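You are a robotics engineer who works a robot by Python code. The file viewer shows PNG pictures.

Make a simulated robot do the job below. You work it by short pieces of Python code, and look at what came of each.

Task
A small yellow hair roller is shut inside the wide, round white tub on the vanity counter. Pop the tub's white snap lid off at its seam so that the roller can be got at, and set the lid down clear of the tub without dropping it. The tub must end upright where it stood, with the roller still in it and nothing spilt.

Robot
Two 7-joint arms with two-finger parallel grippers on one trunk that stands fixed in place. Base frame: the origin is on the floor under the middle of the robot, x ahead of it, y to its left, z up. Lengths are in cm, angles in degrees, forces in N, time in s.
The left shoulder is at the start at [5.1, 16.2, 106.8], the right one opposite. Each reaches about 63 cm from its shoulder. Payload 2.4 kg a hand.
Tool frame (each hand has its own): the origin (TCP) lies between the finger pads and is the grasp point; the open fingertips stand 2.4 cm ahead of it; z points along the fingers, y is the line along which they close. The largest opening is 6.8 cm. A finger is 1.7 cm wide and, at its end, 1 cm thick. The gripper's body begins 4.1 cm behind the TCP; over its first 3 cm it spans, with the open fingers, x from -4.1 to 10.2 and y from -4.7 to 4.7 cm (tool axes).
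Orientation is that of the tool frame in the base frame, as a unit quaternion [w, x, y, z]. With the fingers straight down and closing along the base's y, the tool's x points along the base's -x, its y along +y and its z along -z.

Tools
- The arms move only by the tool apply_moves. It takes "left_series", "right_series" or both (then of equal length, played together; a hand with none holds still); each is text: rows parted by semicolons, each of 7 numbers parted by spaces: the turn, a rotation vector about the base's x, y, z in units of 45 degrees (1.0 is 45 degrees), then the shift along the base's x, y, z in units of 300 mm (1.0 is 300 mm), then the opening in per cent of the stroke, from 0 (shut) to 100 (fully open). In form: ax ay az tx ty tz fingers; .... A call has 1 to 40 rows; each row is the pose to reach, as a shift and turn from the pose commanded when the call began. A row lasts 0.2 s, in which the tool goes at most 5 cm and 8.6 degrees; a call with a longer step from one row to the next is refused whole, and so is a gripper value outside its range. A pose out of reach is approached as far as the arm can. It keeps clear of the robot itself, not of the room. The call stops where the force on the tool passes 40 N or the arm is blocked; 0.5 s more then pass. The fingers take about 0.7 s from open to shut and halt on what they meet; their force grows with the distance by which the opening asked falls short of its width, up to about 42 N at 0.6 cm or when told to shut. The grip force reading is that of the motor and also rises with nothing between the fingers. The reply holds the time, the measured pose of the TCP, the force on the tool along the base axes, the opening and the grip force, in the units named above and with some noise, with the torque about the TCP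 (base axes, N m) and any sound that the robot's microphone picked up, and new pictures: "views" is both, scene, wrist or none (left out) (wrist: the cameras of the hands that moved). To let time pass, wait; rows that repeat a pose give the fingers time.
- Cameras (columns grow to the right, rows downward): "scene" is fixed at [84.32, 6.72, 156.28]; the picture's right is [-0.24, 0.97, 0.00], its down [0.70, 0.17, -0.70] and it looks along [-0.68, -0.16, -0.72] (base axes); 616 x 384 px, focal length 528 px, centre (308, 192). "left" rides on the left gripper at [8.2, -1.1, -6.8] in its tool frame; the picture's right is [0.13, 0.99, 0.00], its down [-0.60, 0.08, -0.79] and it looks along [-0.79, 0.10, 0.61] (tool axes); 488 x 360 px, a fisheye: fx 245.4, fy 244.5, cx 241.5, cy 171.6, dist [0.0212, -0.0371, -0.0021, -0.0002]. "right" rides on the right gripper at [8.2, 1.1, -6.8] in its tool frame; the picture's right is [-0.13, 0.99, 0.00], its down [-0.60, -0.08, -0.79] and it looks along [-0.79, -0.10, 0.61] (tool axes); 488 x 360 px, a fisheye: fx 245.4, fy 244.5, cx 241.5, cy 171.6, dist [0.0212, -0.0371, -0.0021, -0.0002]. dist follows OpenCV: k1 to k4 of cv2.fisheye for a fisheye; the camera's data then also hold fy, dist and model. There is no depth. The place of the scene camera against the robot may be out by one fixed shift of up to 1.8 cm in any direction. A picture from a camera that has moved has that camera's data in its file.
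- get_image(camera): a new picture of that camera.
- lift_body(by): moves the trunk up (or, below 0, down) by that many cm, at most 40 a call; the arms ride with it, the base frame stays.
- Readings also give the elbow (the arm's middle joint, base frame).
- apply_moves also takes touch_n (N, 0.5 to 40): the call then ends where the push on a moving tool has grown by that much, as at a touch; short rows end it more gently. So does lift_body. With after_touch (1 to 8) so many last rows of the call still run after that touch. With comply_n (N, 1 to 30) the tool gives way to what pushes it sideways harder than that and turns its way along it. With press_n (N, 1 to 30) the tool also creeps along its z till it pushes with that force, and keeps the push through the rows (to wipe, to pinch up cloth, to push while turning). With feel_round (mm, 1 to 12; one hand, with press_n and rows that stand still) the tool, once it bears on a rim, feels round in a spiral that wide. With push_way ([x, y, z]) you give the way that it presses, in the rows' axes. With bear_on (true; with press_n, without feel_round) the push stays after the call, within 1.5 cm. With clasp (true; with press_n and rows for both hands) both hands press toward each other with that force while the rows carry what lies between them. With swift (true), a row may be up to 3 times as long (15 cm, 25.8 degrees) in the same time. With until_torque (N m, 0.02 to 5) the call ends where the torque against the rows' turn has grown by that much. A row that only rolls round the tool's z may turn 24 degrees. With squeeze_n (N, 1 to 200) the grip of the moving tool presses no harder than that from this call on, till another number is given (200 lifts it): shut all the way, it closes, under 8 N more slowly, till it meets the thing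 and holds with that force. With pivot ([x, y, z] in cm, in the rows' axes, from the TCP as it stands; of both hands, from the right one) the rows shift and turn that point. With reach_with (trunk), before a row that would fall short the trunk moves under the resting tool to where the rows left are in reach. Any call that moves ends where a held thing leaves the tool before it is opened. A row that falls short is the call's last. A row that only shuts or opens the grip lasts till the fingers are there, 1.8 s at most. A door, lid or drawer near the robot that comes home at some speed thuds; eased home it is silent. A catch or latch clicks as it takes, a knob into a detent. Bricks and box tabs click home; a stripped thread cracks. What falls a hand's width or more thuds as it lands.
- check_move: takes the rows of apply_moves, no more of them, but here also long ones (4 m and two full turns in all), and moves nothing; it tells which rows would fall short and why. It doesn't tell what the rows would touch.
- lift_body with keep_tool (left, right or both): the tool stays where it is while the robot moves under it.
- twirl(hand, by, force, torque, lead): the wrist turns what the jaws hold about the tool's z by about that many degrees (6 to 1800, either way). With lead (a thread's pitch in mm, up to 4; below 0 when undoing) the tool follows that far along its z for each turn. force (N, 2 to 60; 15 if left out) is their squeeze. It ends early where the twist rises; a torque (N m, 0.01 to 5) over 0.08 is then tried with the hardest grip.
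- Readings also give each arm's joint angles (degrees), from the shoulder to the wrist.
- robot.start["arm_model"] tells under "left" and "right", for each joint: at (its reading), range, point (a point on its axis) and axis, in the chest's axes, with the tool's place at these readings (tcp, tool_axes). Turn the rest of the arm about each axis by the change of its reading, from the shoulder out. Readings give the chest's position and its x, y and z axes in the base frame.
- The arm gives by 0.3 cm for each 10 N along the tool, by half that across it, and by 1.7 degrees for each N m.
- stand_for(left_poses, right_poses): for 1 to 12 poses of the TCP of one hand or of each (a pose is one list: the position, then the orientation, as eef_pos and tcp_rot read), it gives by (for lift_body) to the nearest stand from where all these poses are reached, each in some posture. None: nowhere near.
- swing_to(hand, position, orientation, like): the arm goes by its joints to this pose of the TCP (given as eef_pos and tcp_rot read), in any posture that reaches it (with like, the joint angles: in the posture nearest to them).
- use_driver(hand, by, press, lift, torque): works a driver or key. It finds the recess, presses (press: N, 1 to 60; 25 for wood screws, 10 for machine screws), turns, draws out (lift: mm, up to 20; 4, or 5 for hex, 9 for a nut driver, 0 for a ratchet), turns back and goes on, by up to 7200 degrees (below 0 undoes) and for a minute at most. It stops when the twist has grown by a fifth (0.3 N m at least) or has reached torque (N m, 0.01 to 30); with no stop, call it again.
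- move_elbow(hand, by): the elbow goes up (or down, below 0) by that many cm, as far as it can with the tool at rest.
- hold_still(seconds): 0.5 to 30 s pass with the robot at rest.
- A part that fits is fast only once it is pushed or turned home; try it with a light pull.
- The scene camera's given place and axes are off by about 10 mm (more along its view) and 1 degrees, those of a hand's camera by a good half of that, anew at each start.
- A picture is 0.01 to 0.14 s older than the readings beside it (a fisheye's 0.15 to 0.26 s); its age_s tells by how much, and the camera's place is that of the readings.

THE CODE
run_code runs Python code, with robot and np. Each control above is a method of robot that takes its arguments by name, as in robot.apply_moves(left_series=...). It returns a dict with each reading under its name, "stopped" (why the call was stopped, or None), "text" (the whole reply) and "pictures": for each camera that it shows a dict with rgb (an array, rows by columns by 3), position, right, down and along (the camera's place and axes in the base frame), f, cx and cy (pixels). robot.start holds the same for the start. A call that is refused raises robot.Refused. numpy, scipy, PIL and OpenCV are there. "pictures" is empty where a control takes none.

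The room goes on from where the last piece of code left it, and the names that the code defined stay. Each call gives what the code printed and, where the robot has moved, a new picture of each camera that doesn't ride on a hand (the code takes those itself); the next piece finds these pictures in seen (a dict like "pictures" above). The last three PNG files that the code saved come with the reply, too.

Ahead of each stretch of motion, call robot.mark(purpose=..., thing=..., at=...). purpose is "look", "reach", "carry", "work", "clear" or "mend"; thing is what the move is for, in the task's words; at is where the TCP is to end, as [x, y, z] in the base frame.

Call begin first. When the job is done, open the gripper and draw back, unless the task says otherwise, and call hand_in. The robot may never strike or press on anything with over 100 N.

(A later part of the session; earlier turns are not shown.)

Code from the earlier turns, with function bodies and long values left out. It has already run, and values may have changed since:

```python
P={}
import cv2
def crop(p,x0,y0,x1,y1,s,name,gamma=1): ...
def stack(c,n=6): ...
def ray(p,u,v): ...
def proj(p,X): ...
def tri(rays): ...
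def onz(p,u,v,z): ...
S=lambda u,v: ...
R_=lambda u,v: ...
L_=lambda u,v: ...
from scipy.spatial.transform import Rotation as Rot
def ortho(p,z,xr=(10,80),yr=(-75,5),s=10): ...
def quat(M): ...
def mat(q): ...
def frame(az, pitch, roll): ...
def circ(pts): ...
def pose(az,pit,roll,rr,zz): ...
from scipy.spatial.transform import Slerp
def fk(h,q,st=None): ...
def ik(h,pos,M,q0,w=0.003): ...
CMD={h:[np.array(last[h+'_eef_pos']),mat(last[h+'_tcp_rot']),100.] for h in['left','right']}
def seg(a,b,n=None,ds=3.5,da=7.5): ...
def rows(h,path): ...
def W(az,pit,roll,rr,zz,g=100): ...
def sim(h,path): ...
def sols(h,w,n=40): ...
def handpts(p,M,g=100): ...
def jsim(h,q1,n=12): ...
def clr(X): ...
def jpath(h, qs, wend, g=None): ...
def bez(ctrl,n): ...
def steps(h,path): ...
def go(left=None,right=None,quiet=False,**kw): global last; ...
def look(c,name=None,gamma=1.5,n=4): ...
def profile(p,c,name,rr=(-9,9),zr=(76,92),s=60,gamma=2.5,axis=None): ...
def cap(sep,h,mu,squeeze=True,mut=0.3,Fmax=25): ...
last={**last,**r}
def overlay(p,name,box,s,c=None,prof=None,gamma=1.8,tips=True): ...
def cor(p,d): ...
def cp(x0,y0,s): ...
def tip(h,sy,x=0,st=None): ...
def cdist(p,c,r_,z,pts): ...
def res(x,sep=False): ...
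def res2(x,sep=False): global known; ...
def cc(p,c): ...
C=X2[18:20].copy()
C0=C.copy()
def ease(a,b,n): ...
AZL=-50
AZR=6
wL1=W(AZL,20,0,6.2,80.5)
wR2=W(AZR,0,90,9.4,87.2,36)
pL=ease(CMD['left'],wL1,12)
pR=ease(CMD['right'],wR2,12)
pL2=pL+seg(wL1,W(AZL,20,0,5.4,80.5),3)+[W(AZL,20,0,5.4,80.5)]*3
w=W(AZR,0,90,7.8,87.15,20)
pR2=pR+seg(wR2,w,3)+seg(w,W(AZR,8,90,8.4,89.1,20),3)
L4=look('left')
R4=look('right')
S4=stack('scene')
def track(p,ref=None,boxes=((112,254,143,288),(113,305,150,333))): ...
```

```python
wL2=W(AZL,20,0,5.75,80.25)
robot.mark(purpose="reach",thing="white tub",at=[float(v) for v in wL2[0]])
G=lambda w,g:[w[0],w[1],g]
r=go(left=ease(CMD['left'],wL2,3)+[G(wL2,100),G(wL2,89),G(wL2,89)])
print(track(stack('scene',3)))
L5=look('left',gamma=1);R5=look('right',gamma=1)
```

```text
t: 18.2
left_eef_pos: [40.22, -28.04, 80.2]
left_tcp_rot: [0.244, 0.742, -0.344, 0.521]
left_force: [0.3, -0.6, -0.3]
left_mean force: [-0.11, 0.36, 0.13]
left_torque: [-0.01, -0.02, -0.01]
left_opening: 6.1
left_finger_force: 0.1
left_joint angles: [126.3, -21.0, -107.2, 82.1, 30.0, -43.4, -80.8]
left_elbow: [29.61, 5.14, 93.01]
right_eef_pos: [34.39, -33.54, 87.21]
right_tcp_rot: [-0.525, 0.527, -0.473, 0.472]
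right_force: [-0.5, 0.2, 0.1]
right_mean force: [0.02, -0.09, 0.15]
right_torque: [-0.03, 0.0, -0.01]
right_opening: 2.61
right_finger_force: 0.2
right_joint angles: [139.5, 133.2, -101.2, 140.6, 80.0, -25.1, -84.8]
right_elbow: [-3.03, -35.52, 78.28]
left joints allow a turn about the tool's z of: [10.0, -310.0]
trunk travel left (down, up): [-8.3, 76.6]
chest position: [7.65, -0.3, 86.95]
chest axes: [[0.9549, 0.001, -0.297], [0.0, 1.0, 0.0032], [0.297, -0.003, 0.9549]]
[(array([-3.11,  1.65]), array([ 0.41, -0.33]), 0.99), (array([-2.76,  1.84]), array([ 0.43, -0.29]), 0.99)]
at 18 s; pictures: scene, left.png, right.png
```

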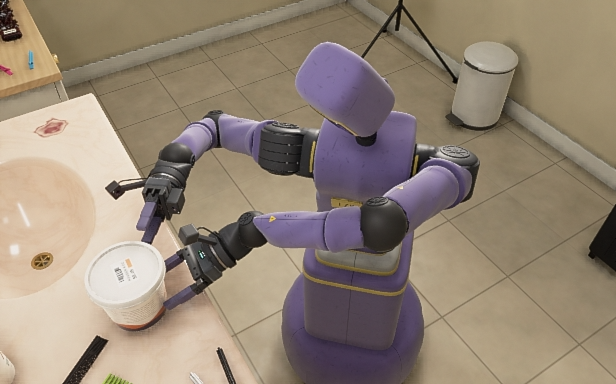

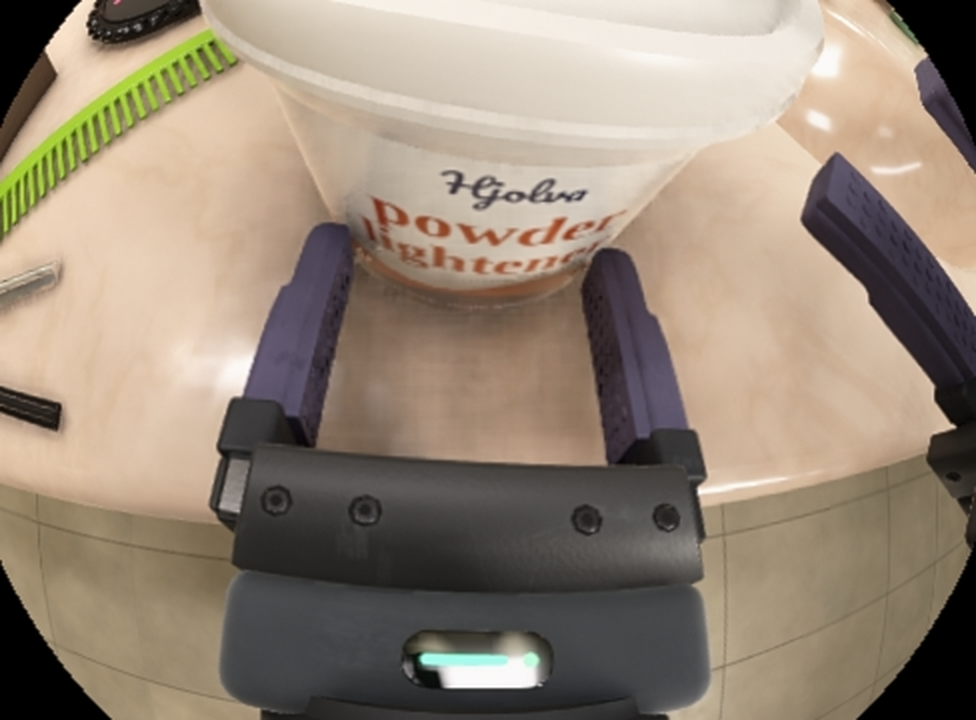

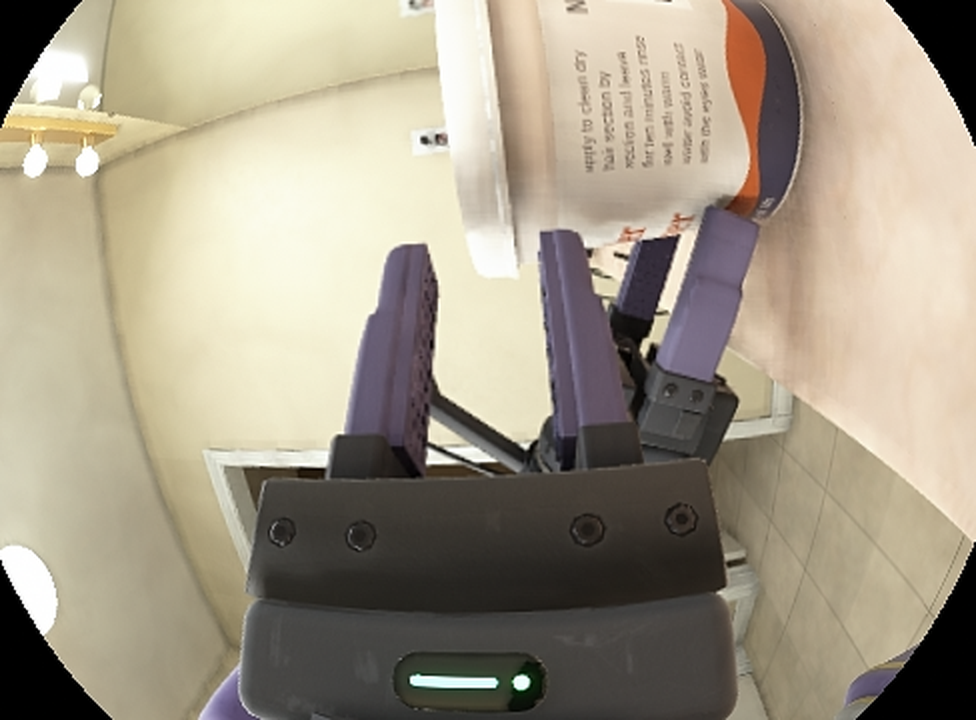

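```python
def sync(h):CMD[h]=[np.array(last[h+'_eef_pos']),mat(last[h+'_tcp_rot']),CMD[h][2]]
sync('right')
C=C0.copy();wL3=W(AZL,20,0,6.35,84.2,100)
C=C0+[0.42,-0.31];wR3=W(AZR,2,90,7.85,87.28,36)
pL=ease(CMD['left'],wL3,8);pR=ease(CMD['right'],wR3,8)
for k,w in enumerate(pL):w[2]=100
ck=robot.check_move(left_series=rows('left',pL),right_series=rows('right',pR))['text'];print(ck)
assert 'every row' in ck
robot.mark(purpose="reach",thing="white snap lid",at=[float(v) for v in wR3[0]])
r=go(left=pL,right=pR)
print(track(stack('scene',3)))
L6=look('left',gamma=1);R6=look('right',gamma=1);crop(R6,190,70,350,190,7,'c.png',1.2)
```

```text
every row is in reach
t: 20.2
left_eef_pos: [39.79, -27.6, 84.27]
left_tcp_rot: [0.243, 0.743, -0.345, 0.52]
left_force: [-0.7, -0.2, -0.8]
left_torque: [-0.01, 0.04, -0.01]
left_opening: 6.79
left_finger_force: 0.1
left_joint angles: [133.2, -18.7, -103.5, 83.9, 38.6, -42.9, -85.1]
left_elbow: [29.05, 6.26, 95.34]
right_eef_pos: [36.43, -33.56, 87.16]
right_tcp_rot: [-0.517, 0.533, -0.48, 0.467]
right_force: [-0.7, 0.3, 0.6]
right_torque: [0.04, -0.01, 0.0]
right_opening: 2.61
right_finger_force: 0.1
right_joint angles: [141.4, 127.2, -103.9, 138.0, 71.5, -26.6, -76.4]
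right_elbow: [-0.52, -36.85, 78.88]
left joints allow a turn about the tool's z of: [10.0, -310.0]
right joints allow a turn about the tool's z of: [260.0, -260.0]
trunk travel left (down, up): [-8.3, 76.6]
chest position: [7.65, -0.31, 86.95]
chest axes: [[0.9549, 0.001, -0.297], [0.0, 1.0, 0.0032], [0.297, -0.0031, 0.9549]]
[(array([-3.26,  1.87]), array([ 0.45, -0.33]), 0.97), (array([-2.87,  2.18]), array([ 0.49, -0.28]), 0.99)]
at 20 s; pictures: scene, left.png, right.png, c.png
```

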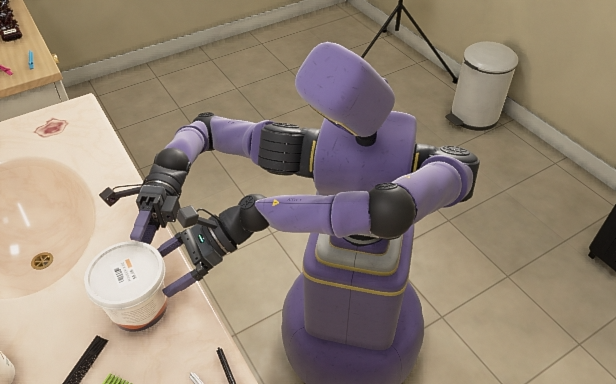

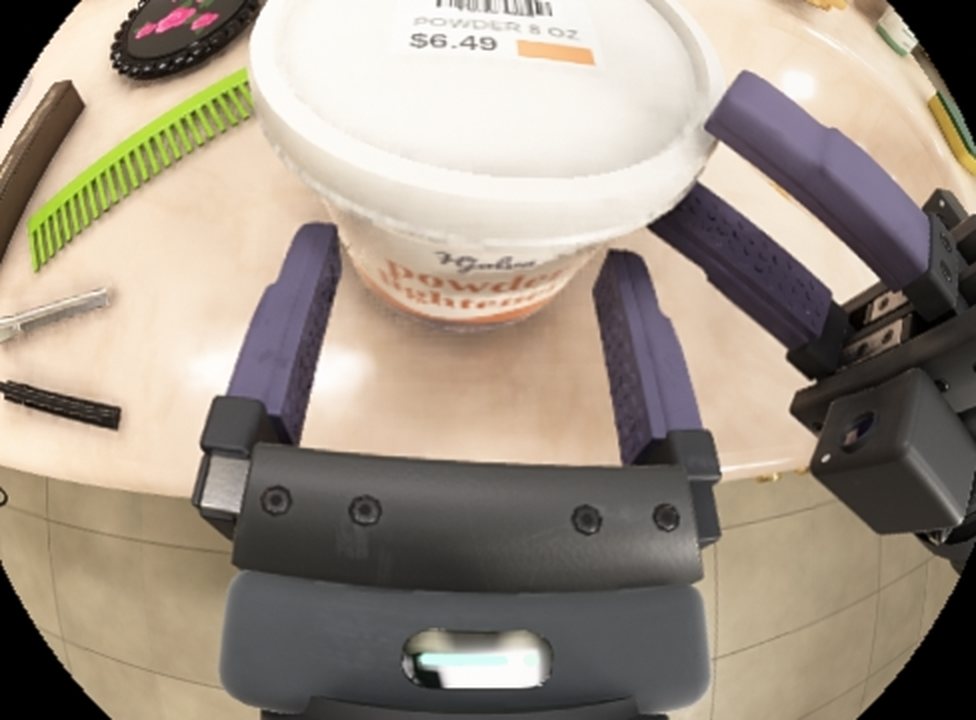

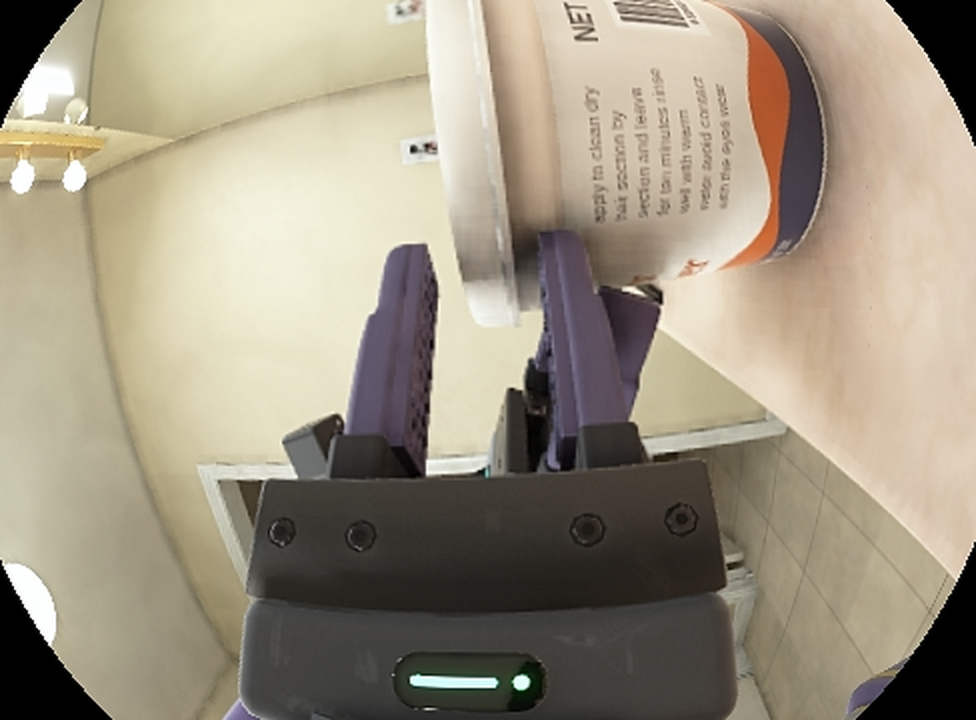

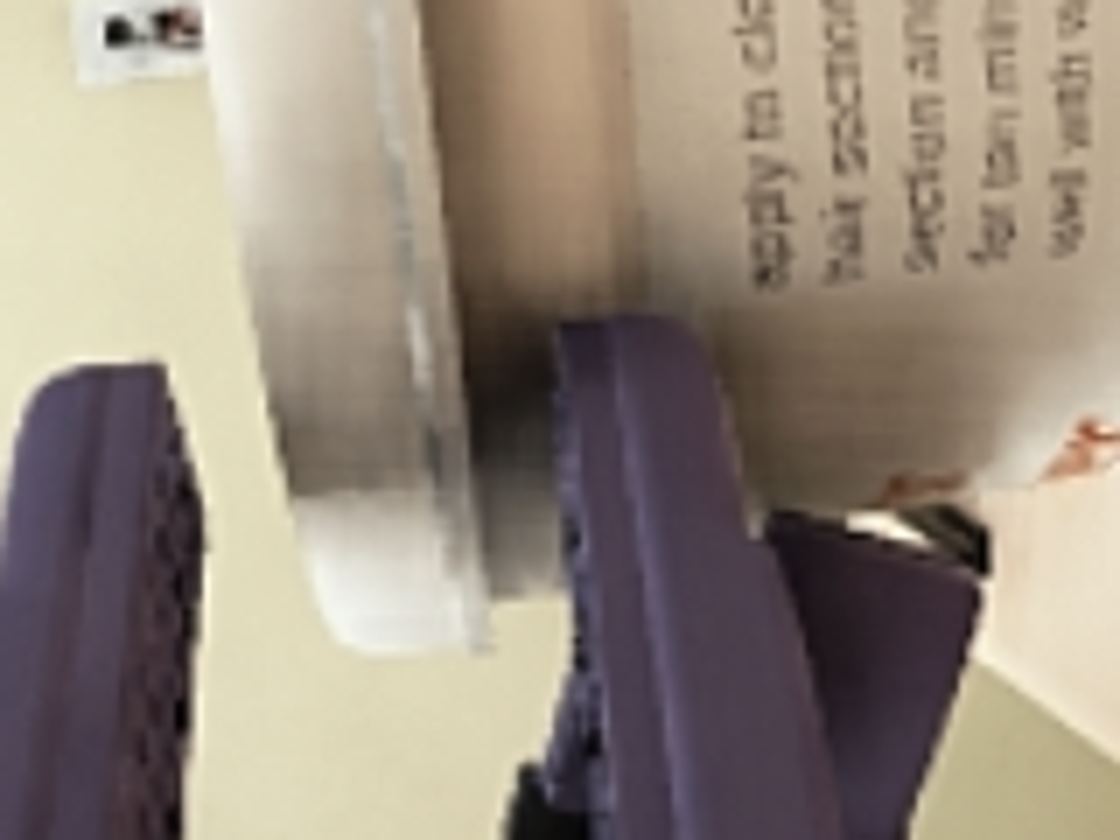

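```python
def brief(r):
    for h in('left','right'):
        print(h,r[h+'_eef_pos'],'F',r.get(h+'_mean force',r[h+'_force']),'T',r[h+'_torque'],'open',r[h+'_opening'],'grip',r[h+'_finger_force'])
    print('stopped',r['stopped'],[l for l in r['text'].split('\n') if not l.startswith(('left','right','chest','trunk'))])
w=[CMD['right'][0]+[0.1,0.0,0.05],CMD['right'][1],30]
robot.mark(purpose="reach",thing="white snap lid",at=[float(v) for v in w[0]])
r=go(right=[w,G(w,24),G(w,18),G(w,0),G(w,0)],quiet=True);brief(r)
print(track(stack('scene',3)))
L7=look('left',gamma=1);R7=look('right',gamma=1);crop(R7,190,70,350,190,7,'c.png',1.2)
```

```text
left [39.79, -27.59, 84.26] F [-0.15, -0.11, -0.39] T [0.04, 0.02, 0.0] open 6.79 grip 0.1
right [36.68, -33.53, 87.12] F [-0.49, -0.09, -0.1] T [-0.04, -0.06, 0.05] open 1.23 grip 39.8
stopped None ['t: 21.7']
[None, (array([-3.48,  3.39]), array([ 0.72, -0.27]), 0.99)]
at 22 s; pictures: scene, left.png, right.png, c.png
```

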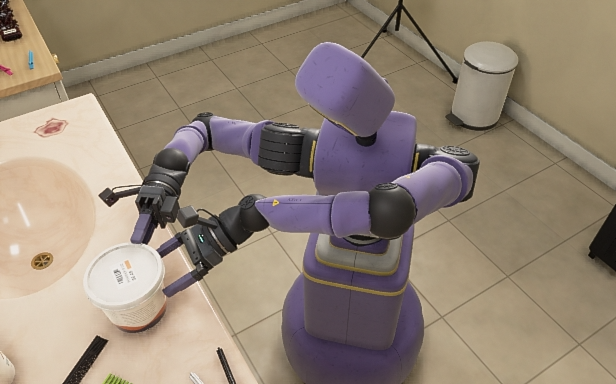

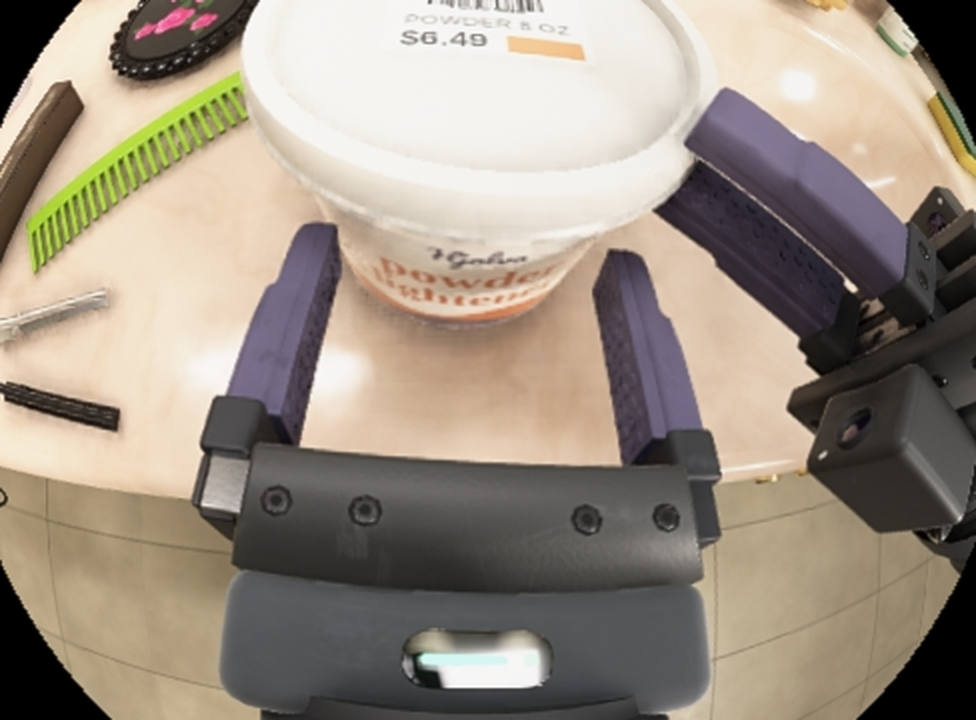

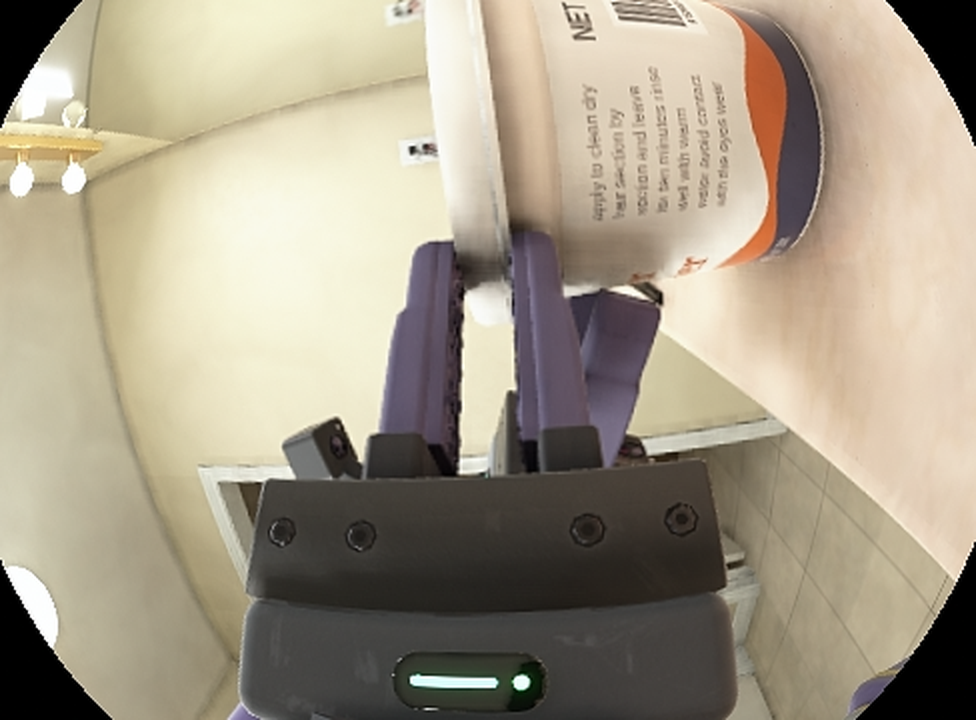

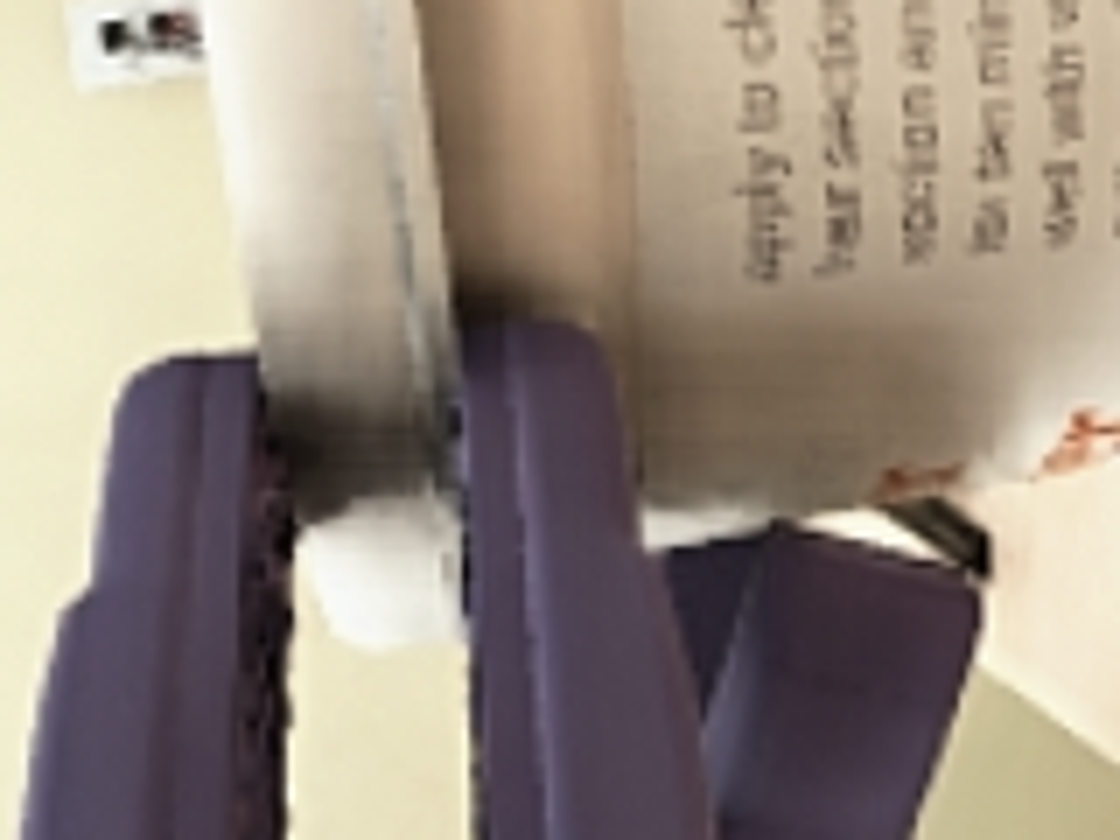

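```python
def shift(w,d,rv=None,piv=None):
    Q=np.eye(3) if rv is None else Rot.from_rotvec(np.radians(rv)).as_matrix()
    piv=w[0] if piv is None else np.array(piv)
    return [piv+Q@(w[0]-piv)+np.array(d),Q@w[1],w[2]]
E=lambda a:np.array([np.cos(np.radians(a)),np.sin(np.radians(a)),0])
def state():
    global Lx,Rx,Sx
    Sx=stack('scene',3);print(track(Sx))
    Lx=look('left',gamma=1.3,n=2);Rx=look('right',gamma=1.3,n=2);crop(Rx,190,70,350,190,7,'c.png',1.2)
w=shift(CMD['right'],1.2*E(158))
robot.mark(purpose="work",thing="white snap lid",at=[float(v) for v in w[0]])
r=go(right=ease(CMD['right'],w,5)+[w],quiet=True);brief(r);state()
```

```text
left [39.52, -27.77, 84.09] F [-7.1, 1.8, -0.5] T [0.06, -0.04, -0.18] open 6.79 grip 0.0
right [35.59, -33.26, 87.11] F [6.6, -1.8, -0.3] T [-0.06, -0.14, -0.31] open 1.23 grip 39.6
stopped None ['t: 23.0']
[(array([ 0.  , -1.36]), array([-0.24, -0.12]), 0.98), (array([ 0.04, -1.38]), array([-0.24, -0.11]), 0.99)]
at 23 s; pictures: scene, left.png, right.png, c.png
```

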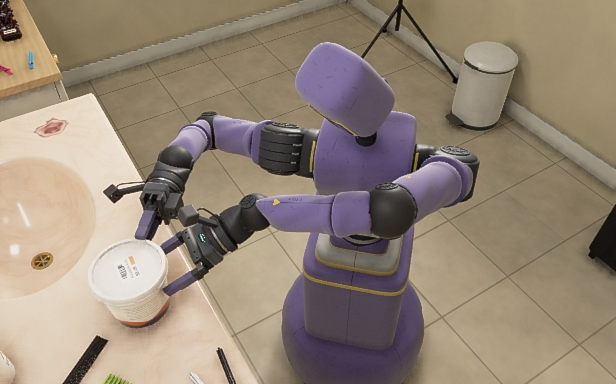

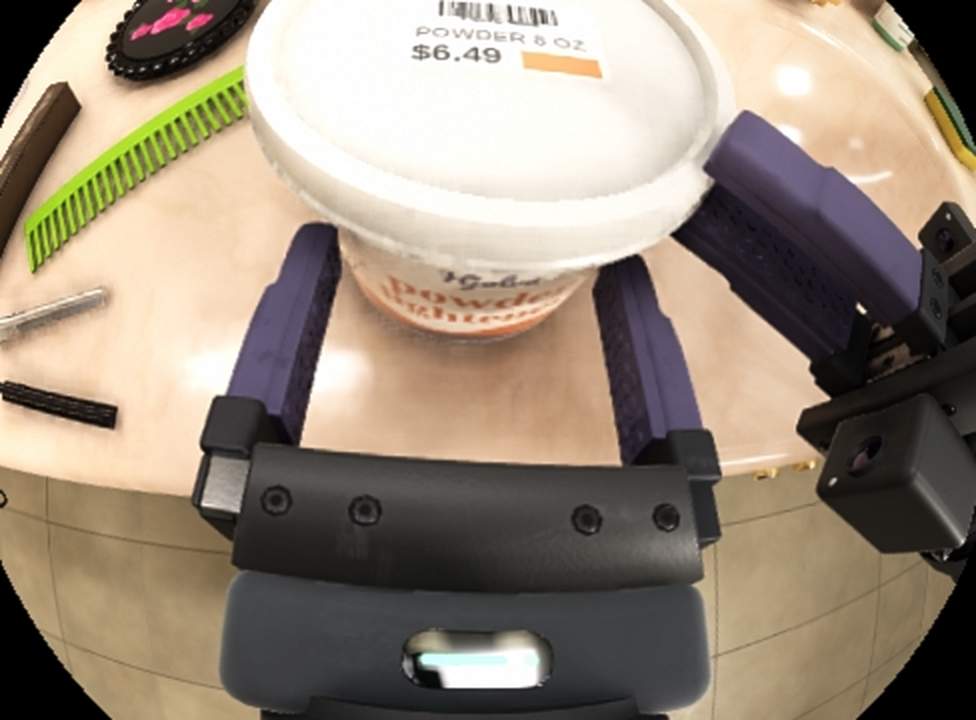

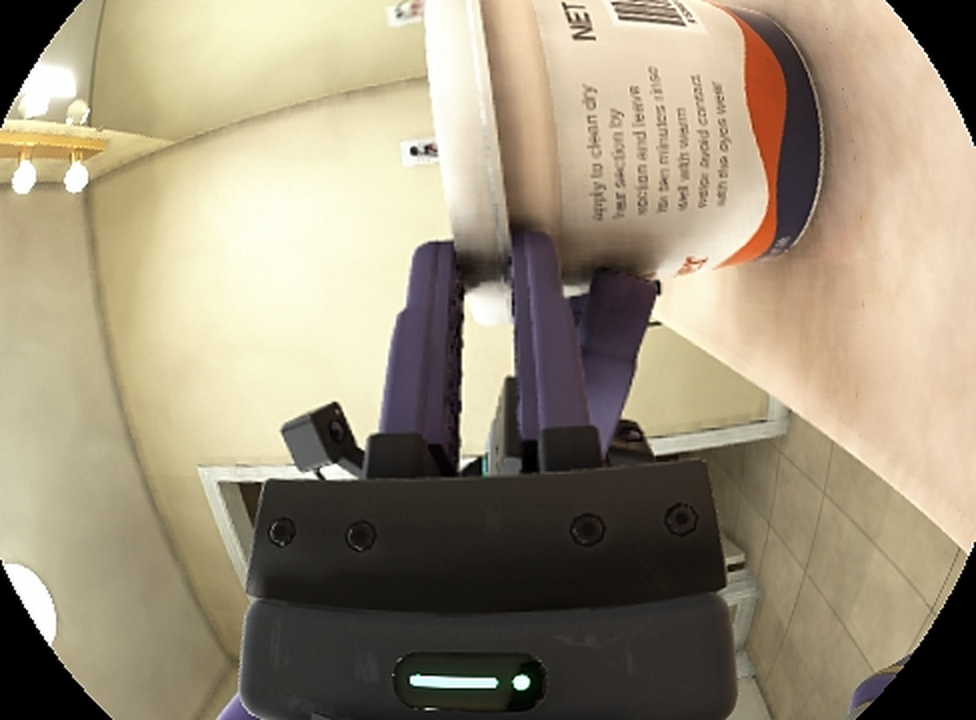

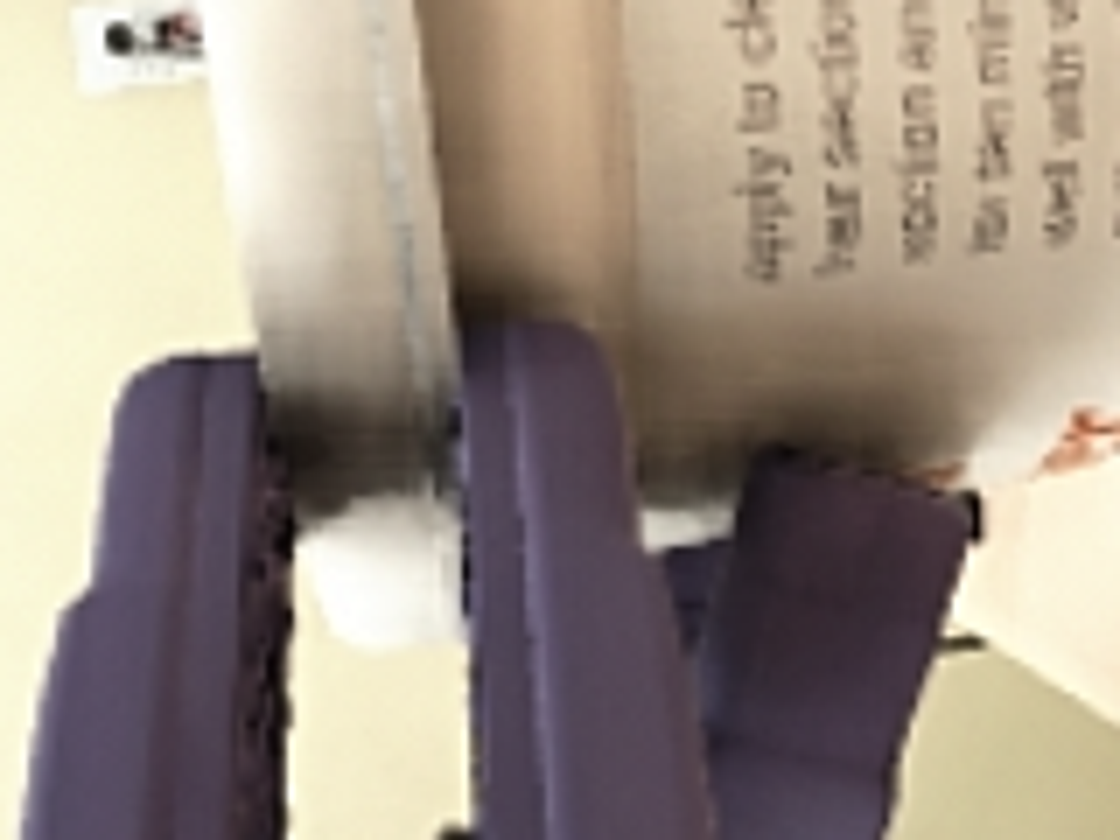

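```python
Z=np.array([0,0,1.])
def peel(back,up,deg,n=4,az=150):
    a=CMD['right'];w=shift(a,back*E(az)+up*Z,deg*np.cross(E(168),Z),a[0]+2.2*a[1][:,2])
    robot.mark(purpose="work",thing="white snap lid",at=[float(v) for v in w[0]])
    r=go(right=seg(a,w,n)+[w],quiet=True);brief(r);return r
r=peel(0.4,0.45,2.3);state()
```

```text
left [39.37, -27.59, 84.39] F [-10.6, 4.2, 1.4] T [0.0, 0.0, -0.46] open 6.79 grip 0.3
right [35.35, -33.13, 87.84] F [11.4, -3.1, -1.9] T [-0.14, -0.19, -0.24] open 1.23 grip 39.6
stopped None ['t: 24.3']
[(array([ 0.06, -4.04]), array([-0.72, -0.36]), 0.97), (array([ 0.22, -3.72]), array([-0.66, -0.29]), 0.99)]
at 24 s; pictures: scene, left.png, right.png, c.png
```

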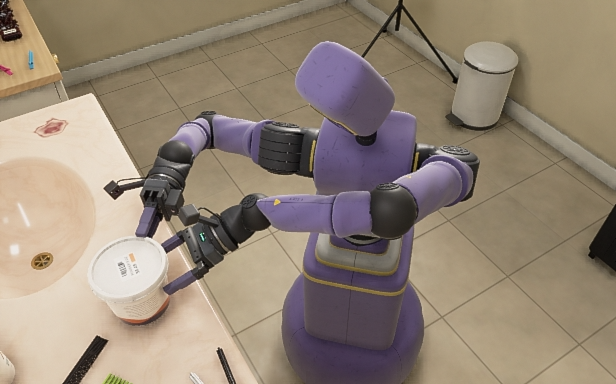

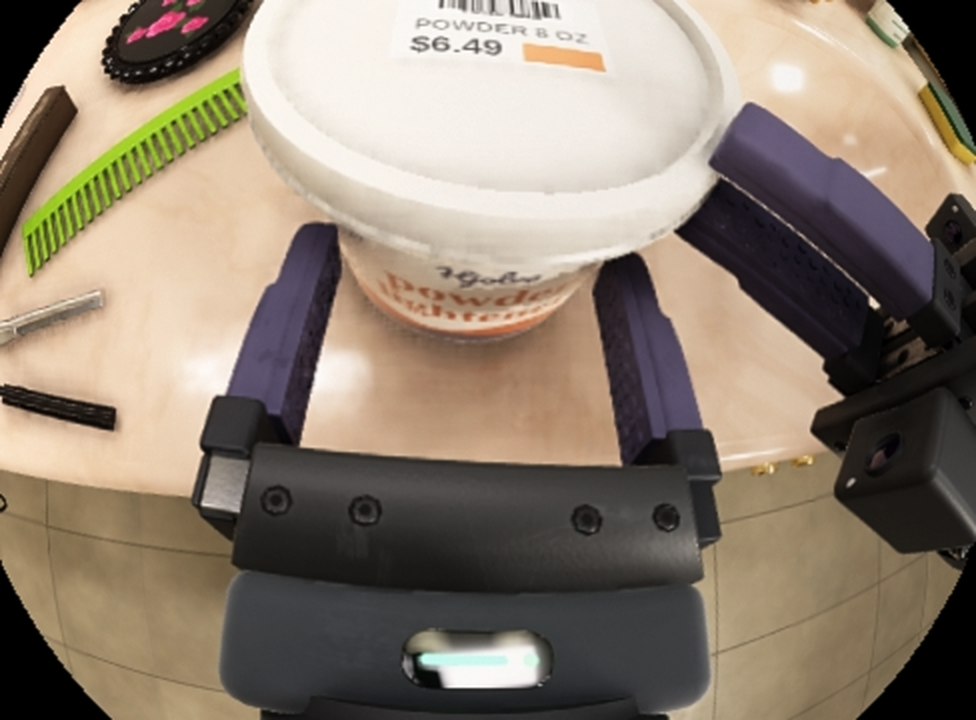

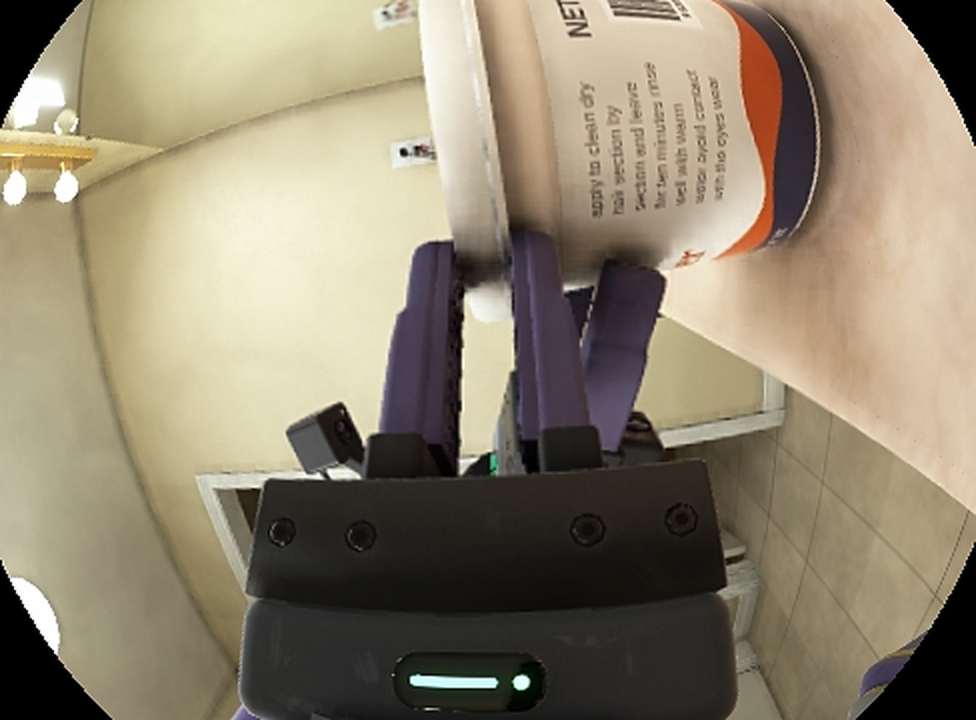

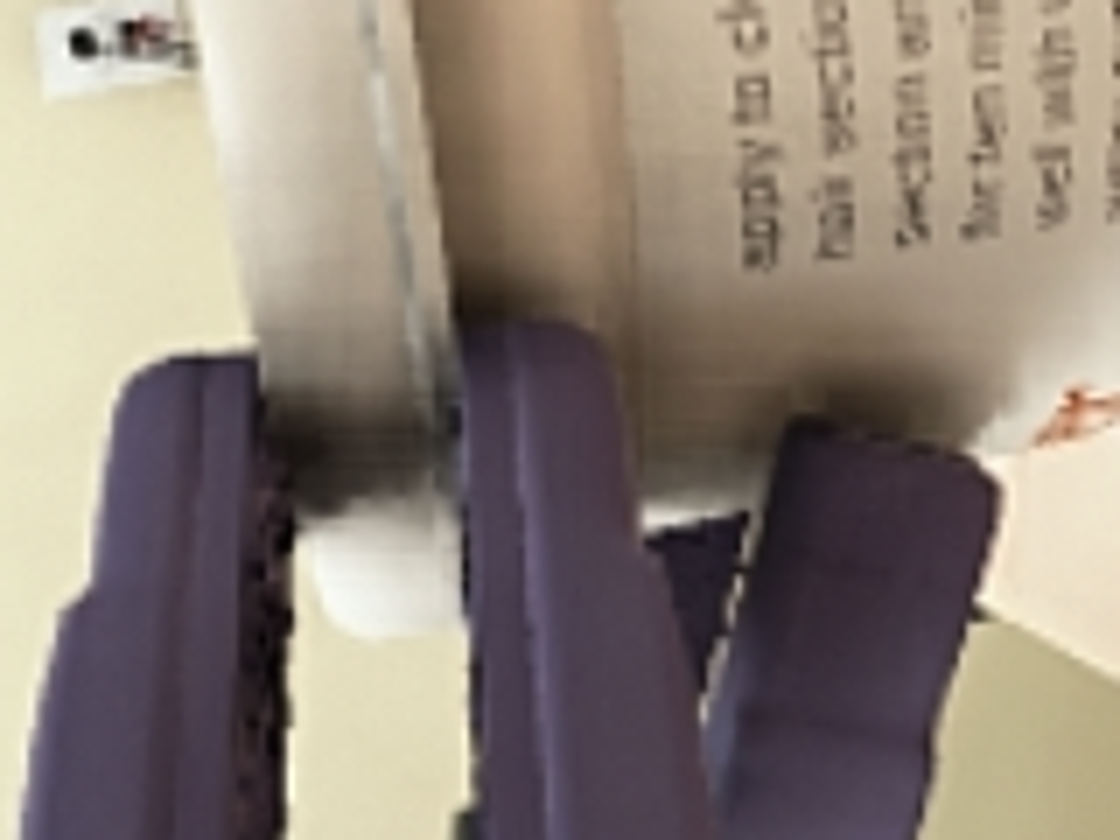

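```python
a=CMD['left'];w=shift(a,-0.65*Z-0.1*E(150))
robot.mark(purpose="work",thing="white tub",at=[float(v) for v in w[0]])
R8=Rx;L8=Lx
r=go(left=seg(a,w,4)+[w],quiet=True);brief(r);state()
```

```text
left [39.57, -27.65, 83.65] F [-9.8, 3.1, 1.3] T [-0.02, 0.02, -0.4] open 6.79 grip 0.1
right [35.33, -33.09, 87.86] F [10.2, -2.4, -3.0] T [-0.16, -0.24, -0.28] open 1.24 grip 39.8
stopped None ['t: 25.3']
[(array([-0.08, -4.59]), array([-0.82, -0.43]), 0.96), (array([-0.2 , -3.59]), array([-0.62, -0.35]), 0.99)]
at 25 s; pictures: scene, left.png, right.png, c.png
```

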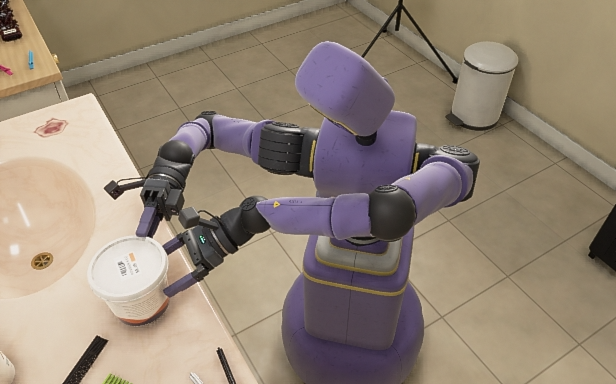

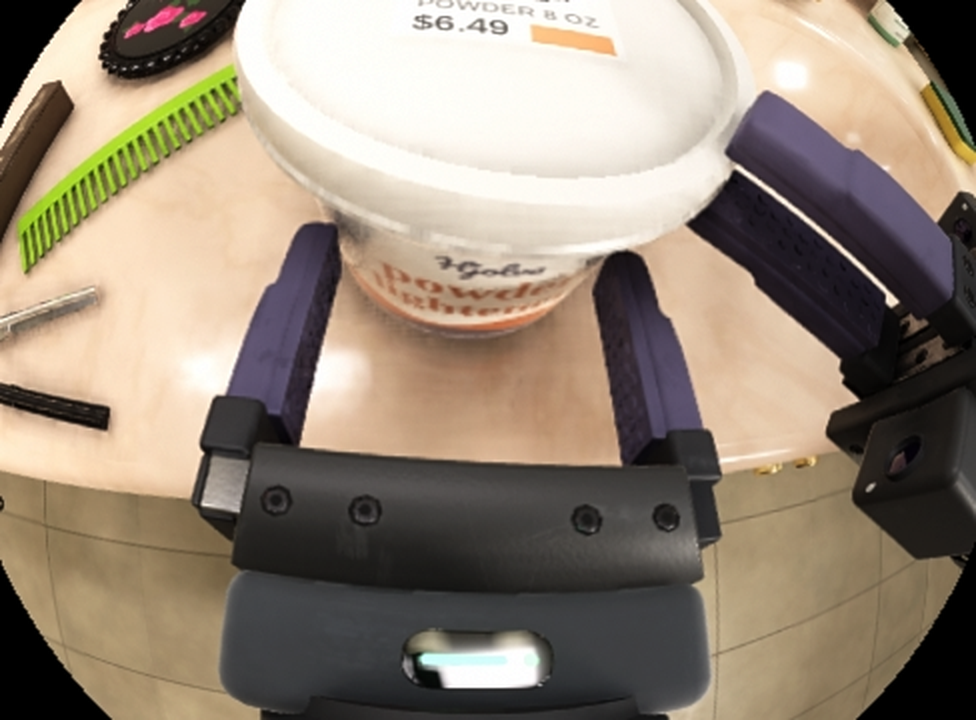

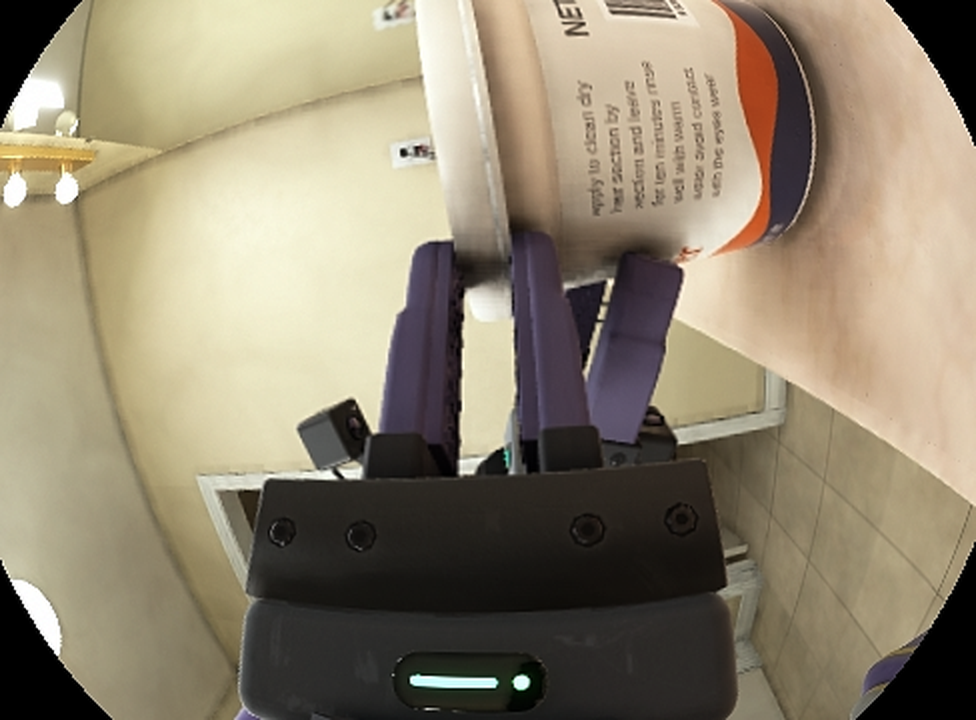

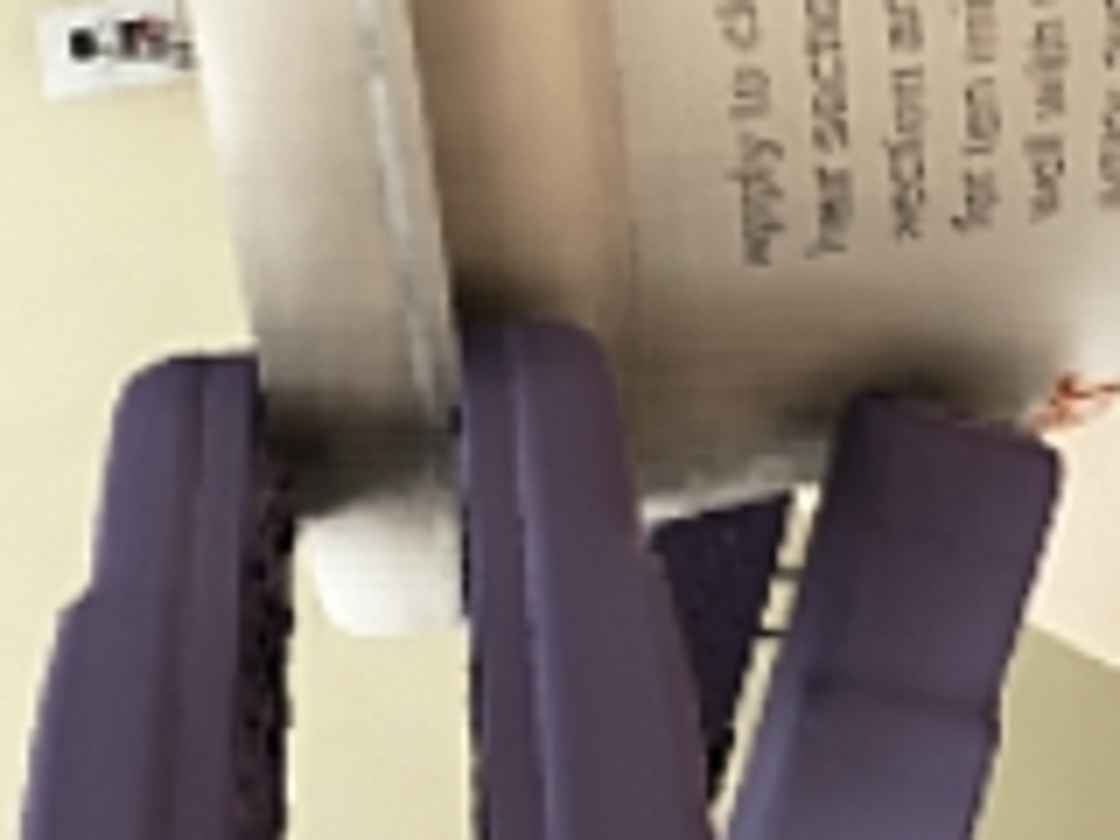

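```python
r=robot.get_image(camera='left');print(r['text']);print([k for k in r])
L9=stack('left',8);R9=stack('right',8)
crop(L9,280,30,440,180,7,'a.png',0.7);crop(R9,250,100,370,210,9,'b.png',0.7);crop(L4,385,50,488,190,8,'c.png',0.55)
```

```text
taken
['stopped', 'text', 'taken', 'pictures']
at 25 s; pictures: a.png, b.png, c.png
```

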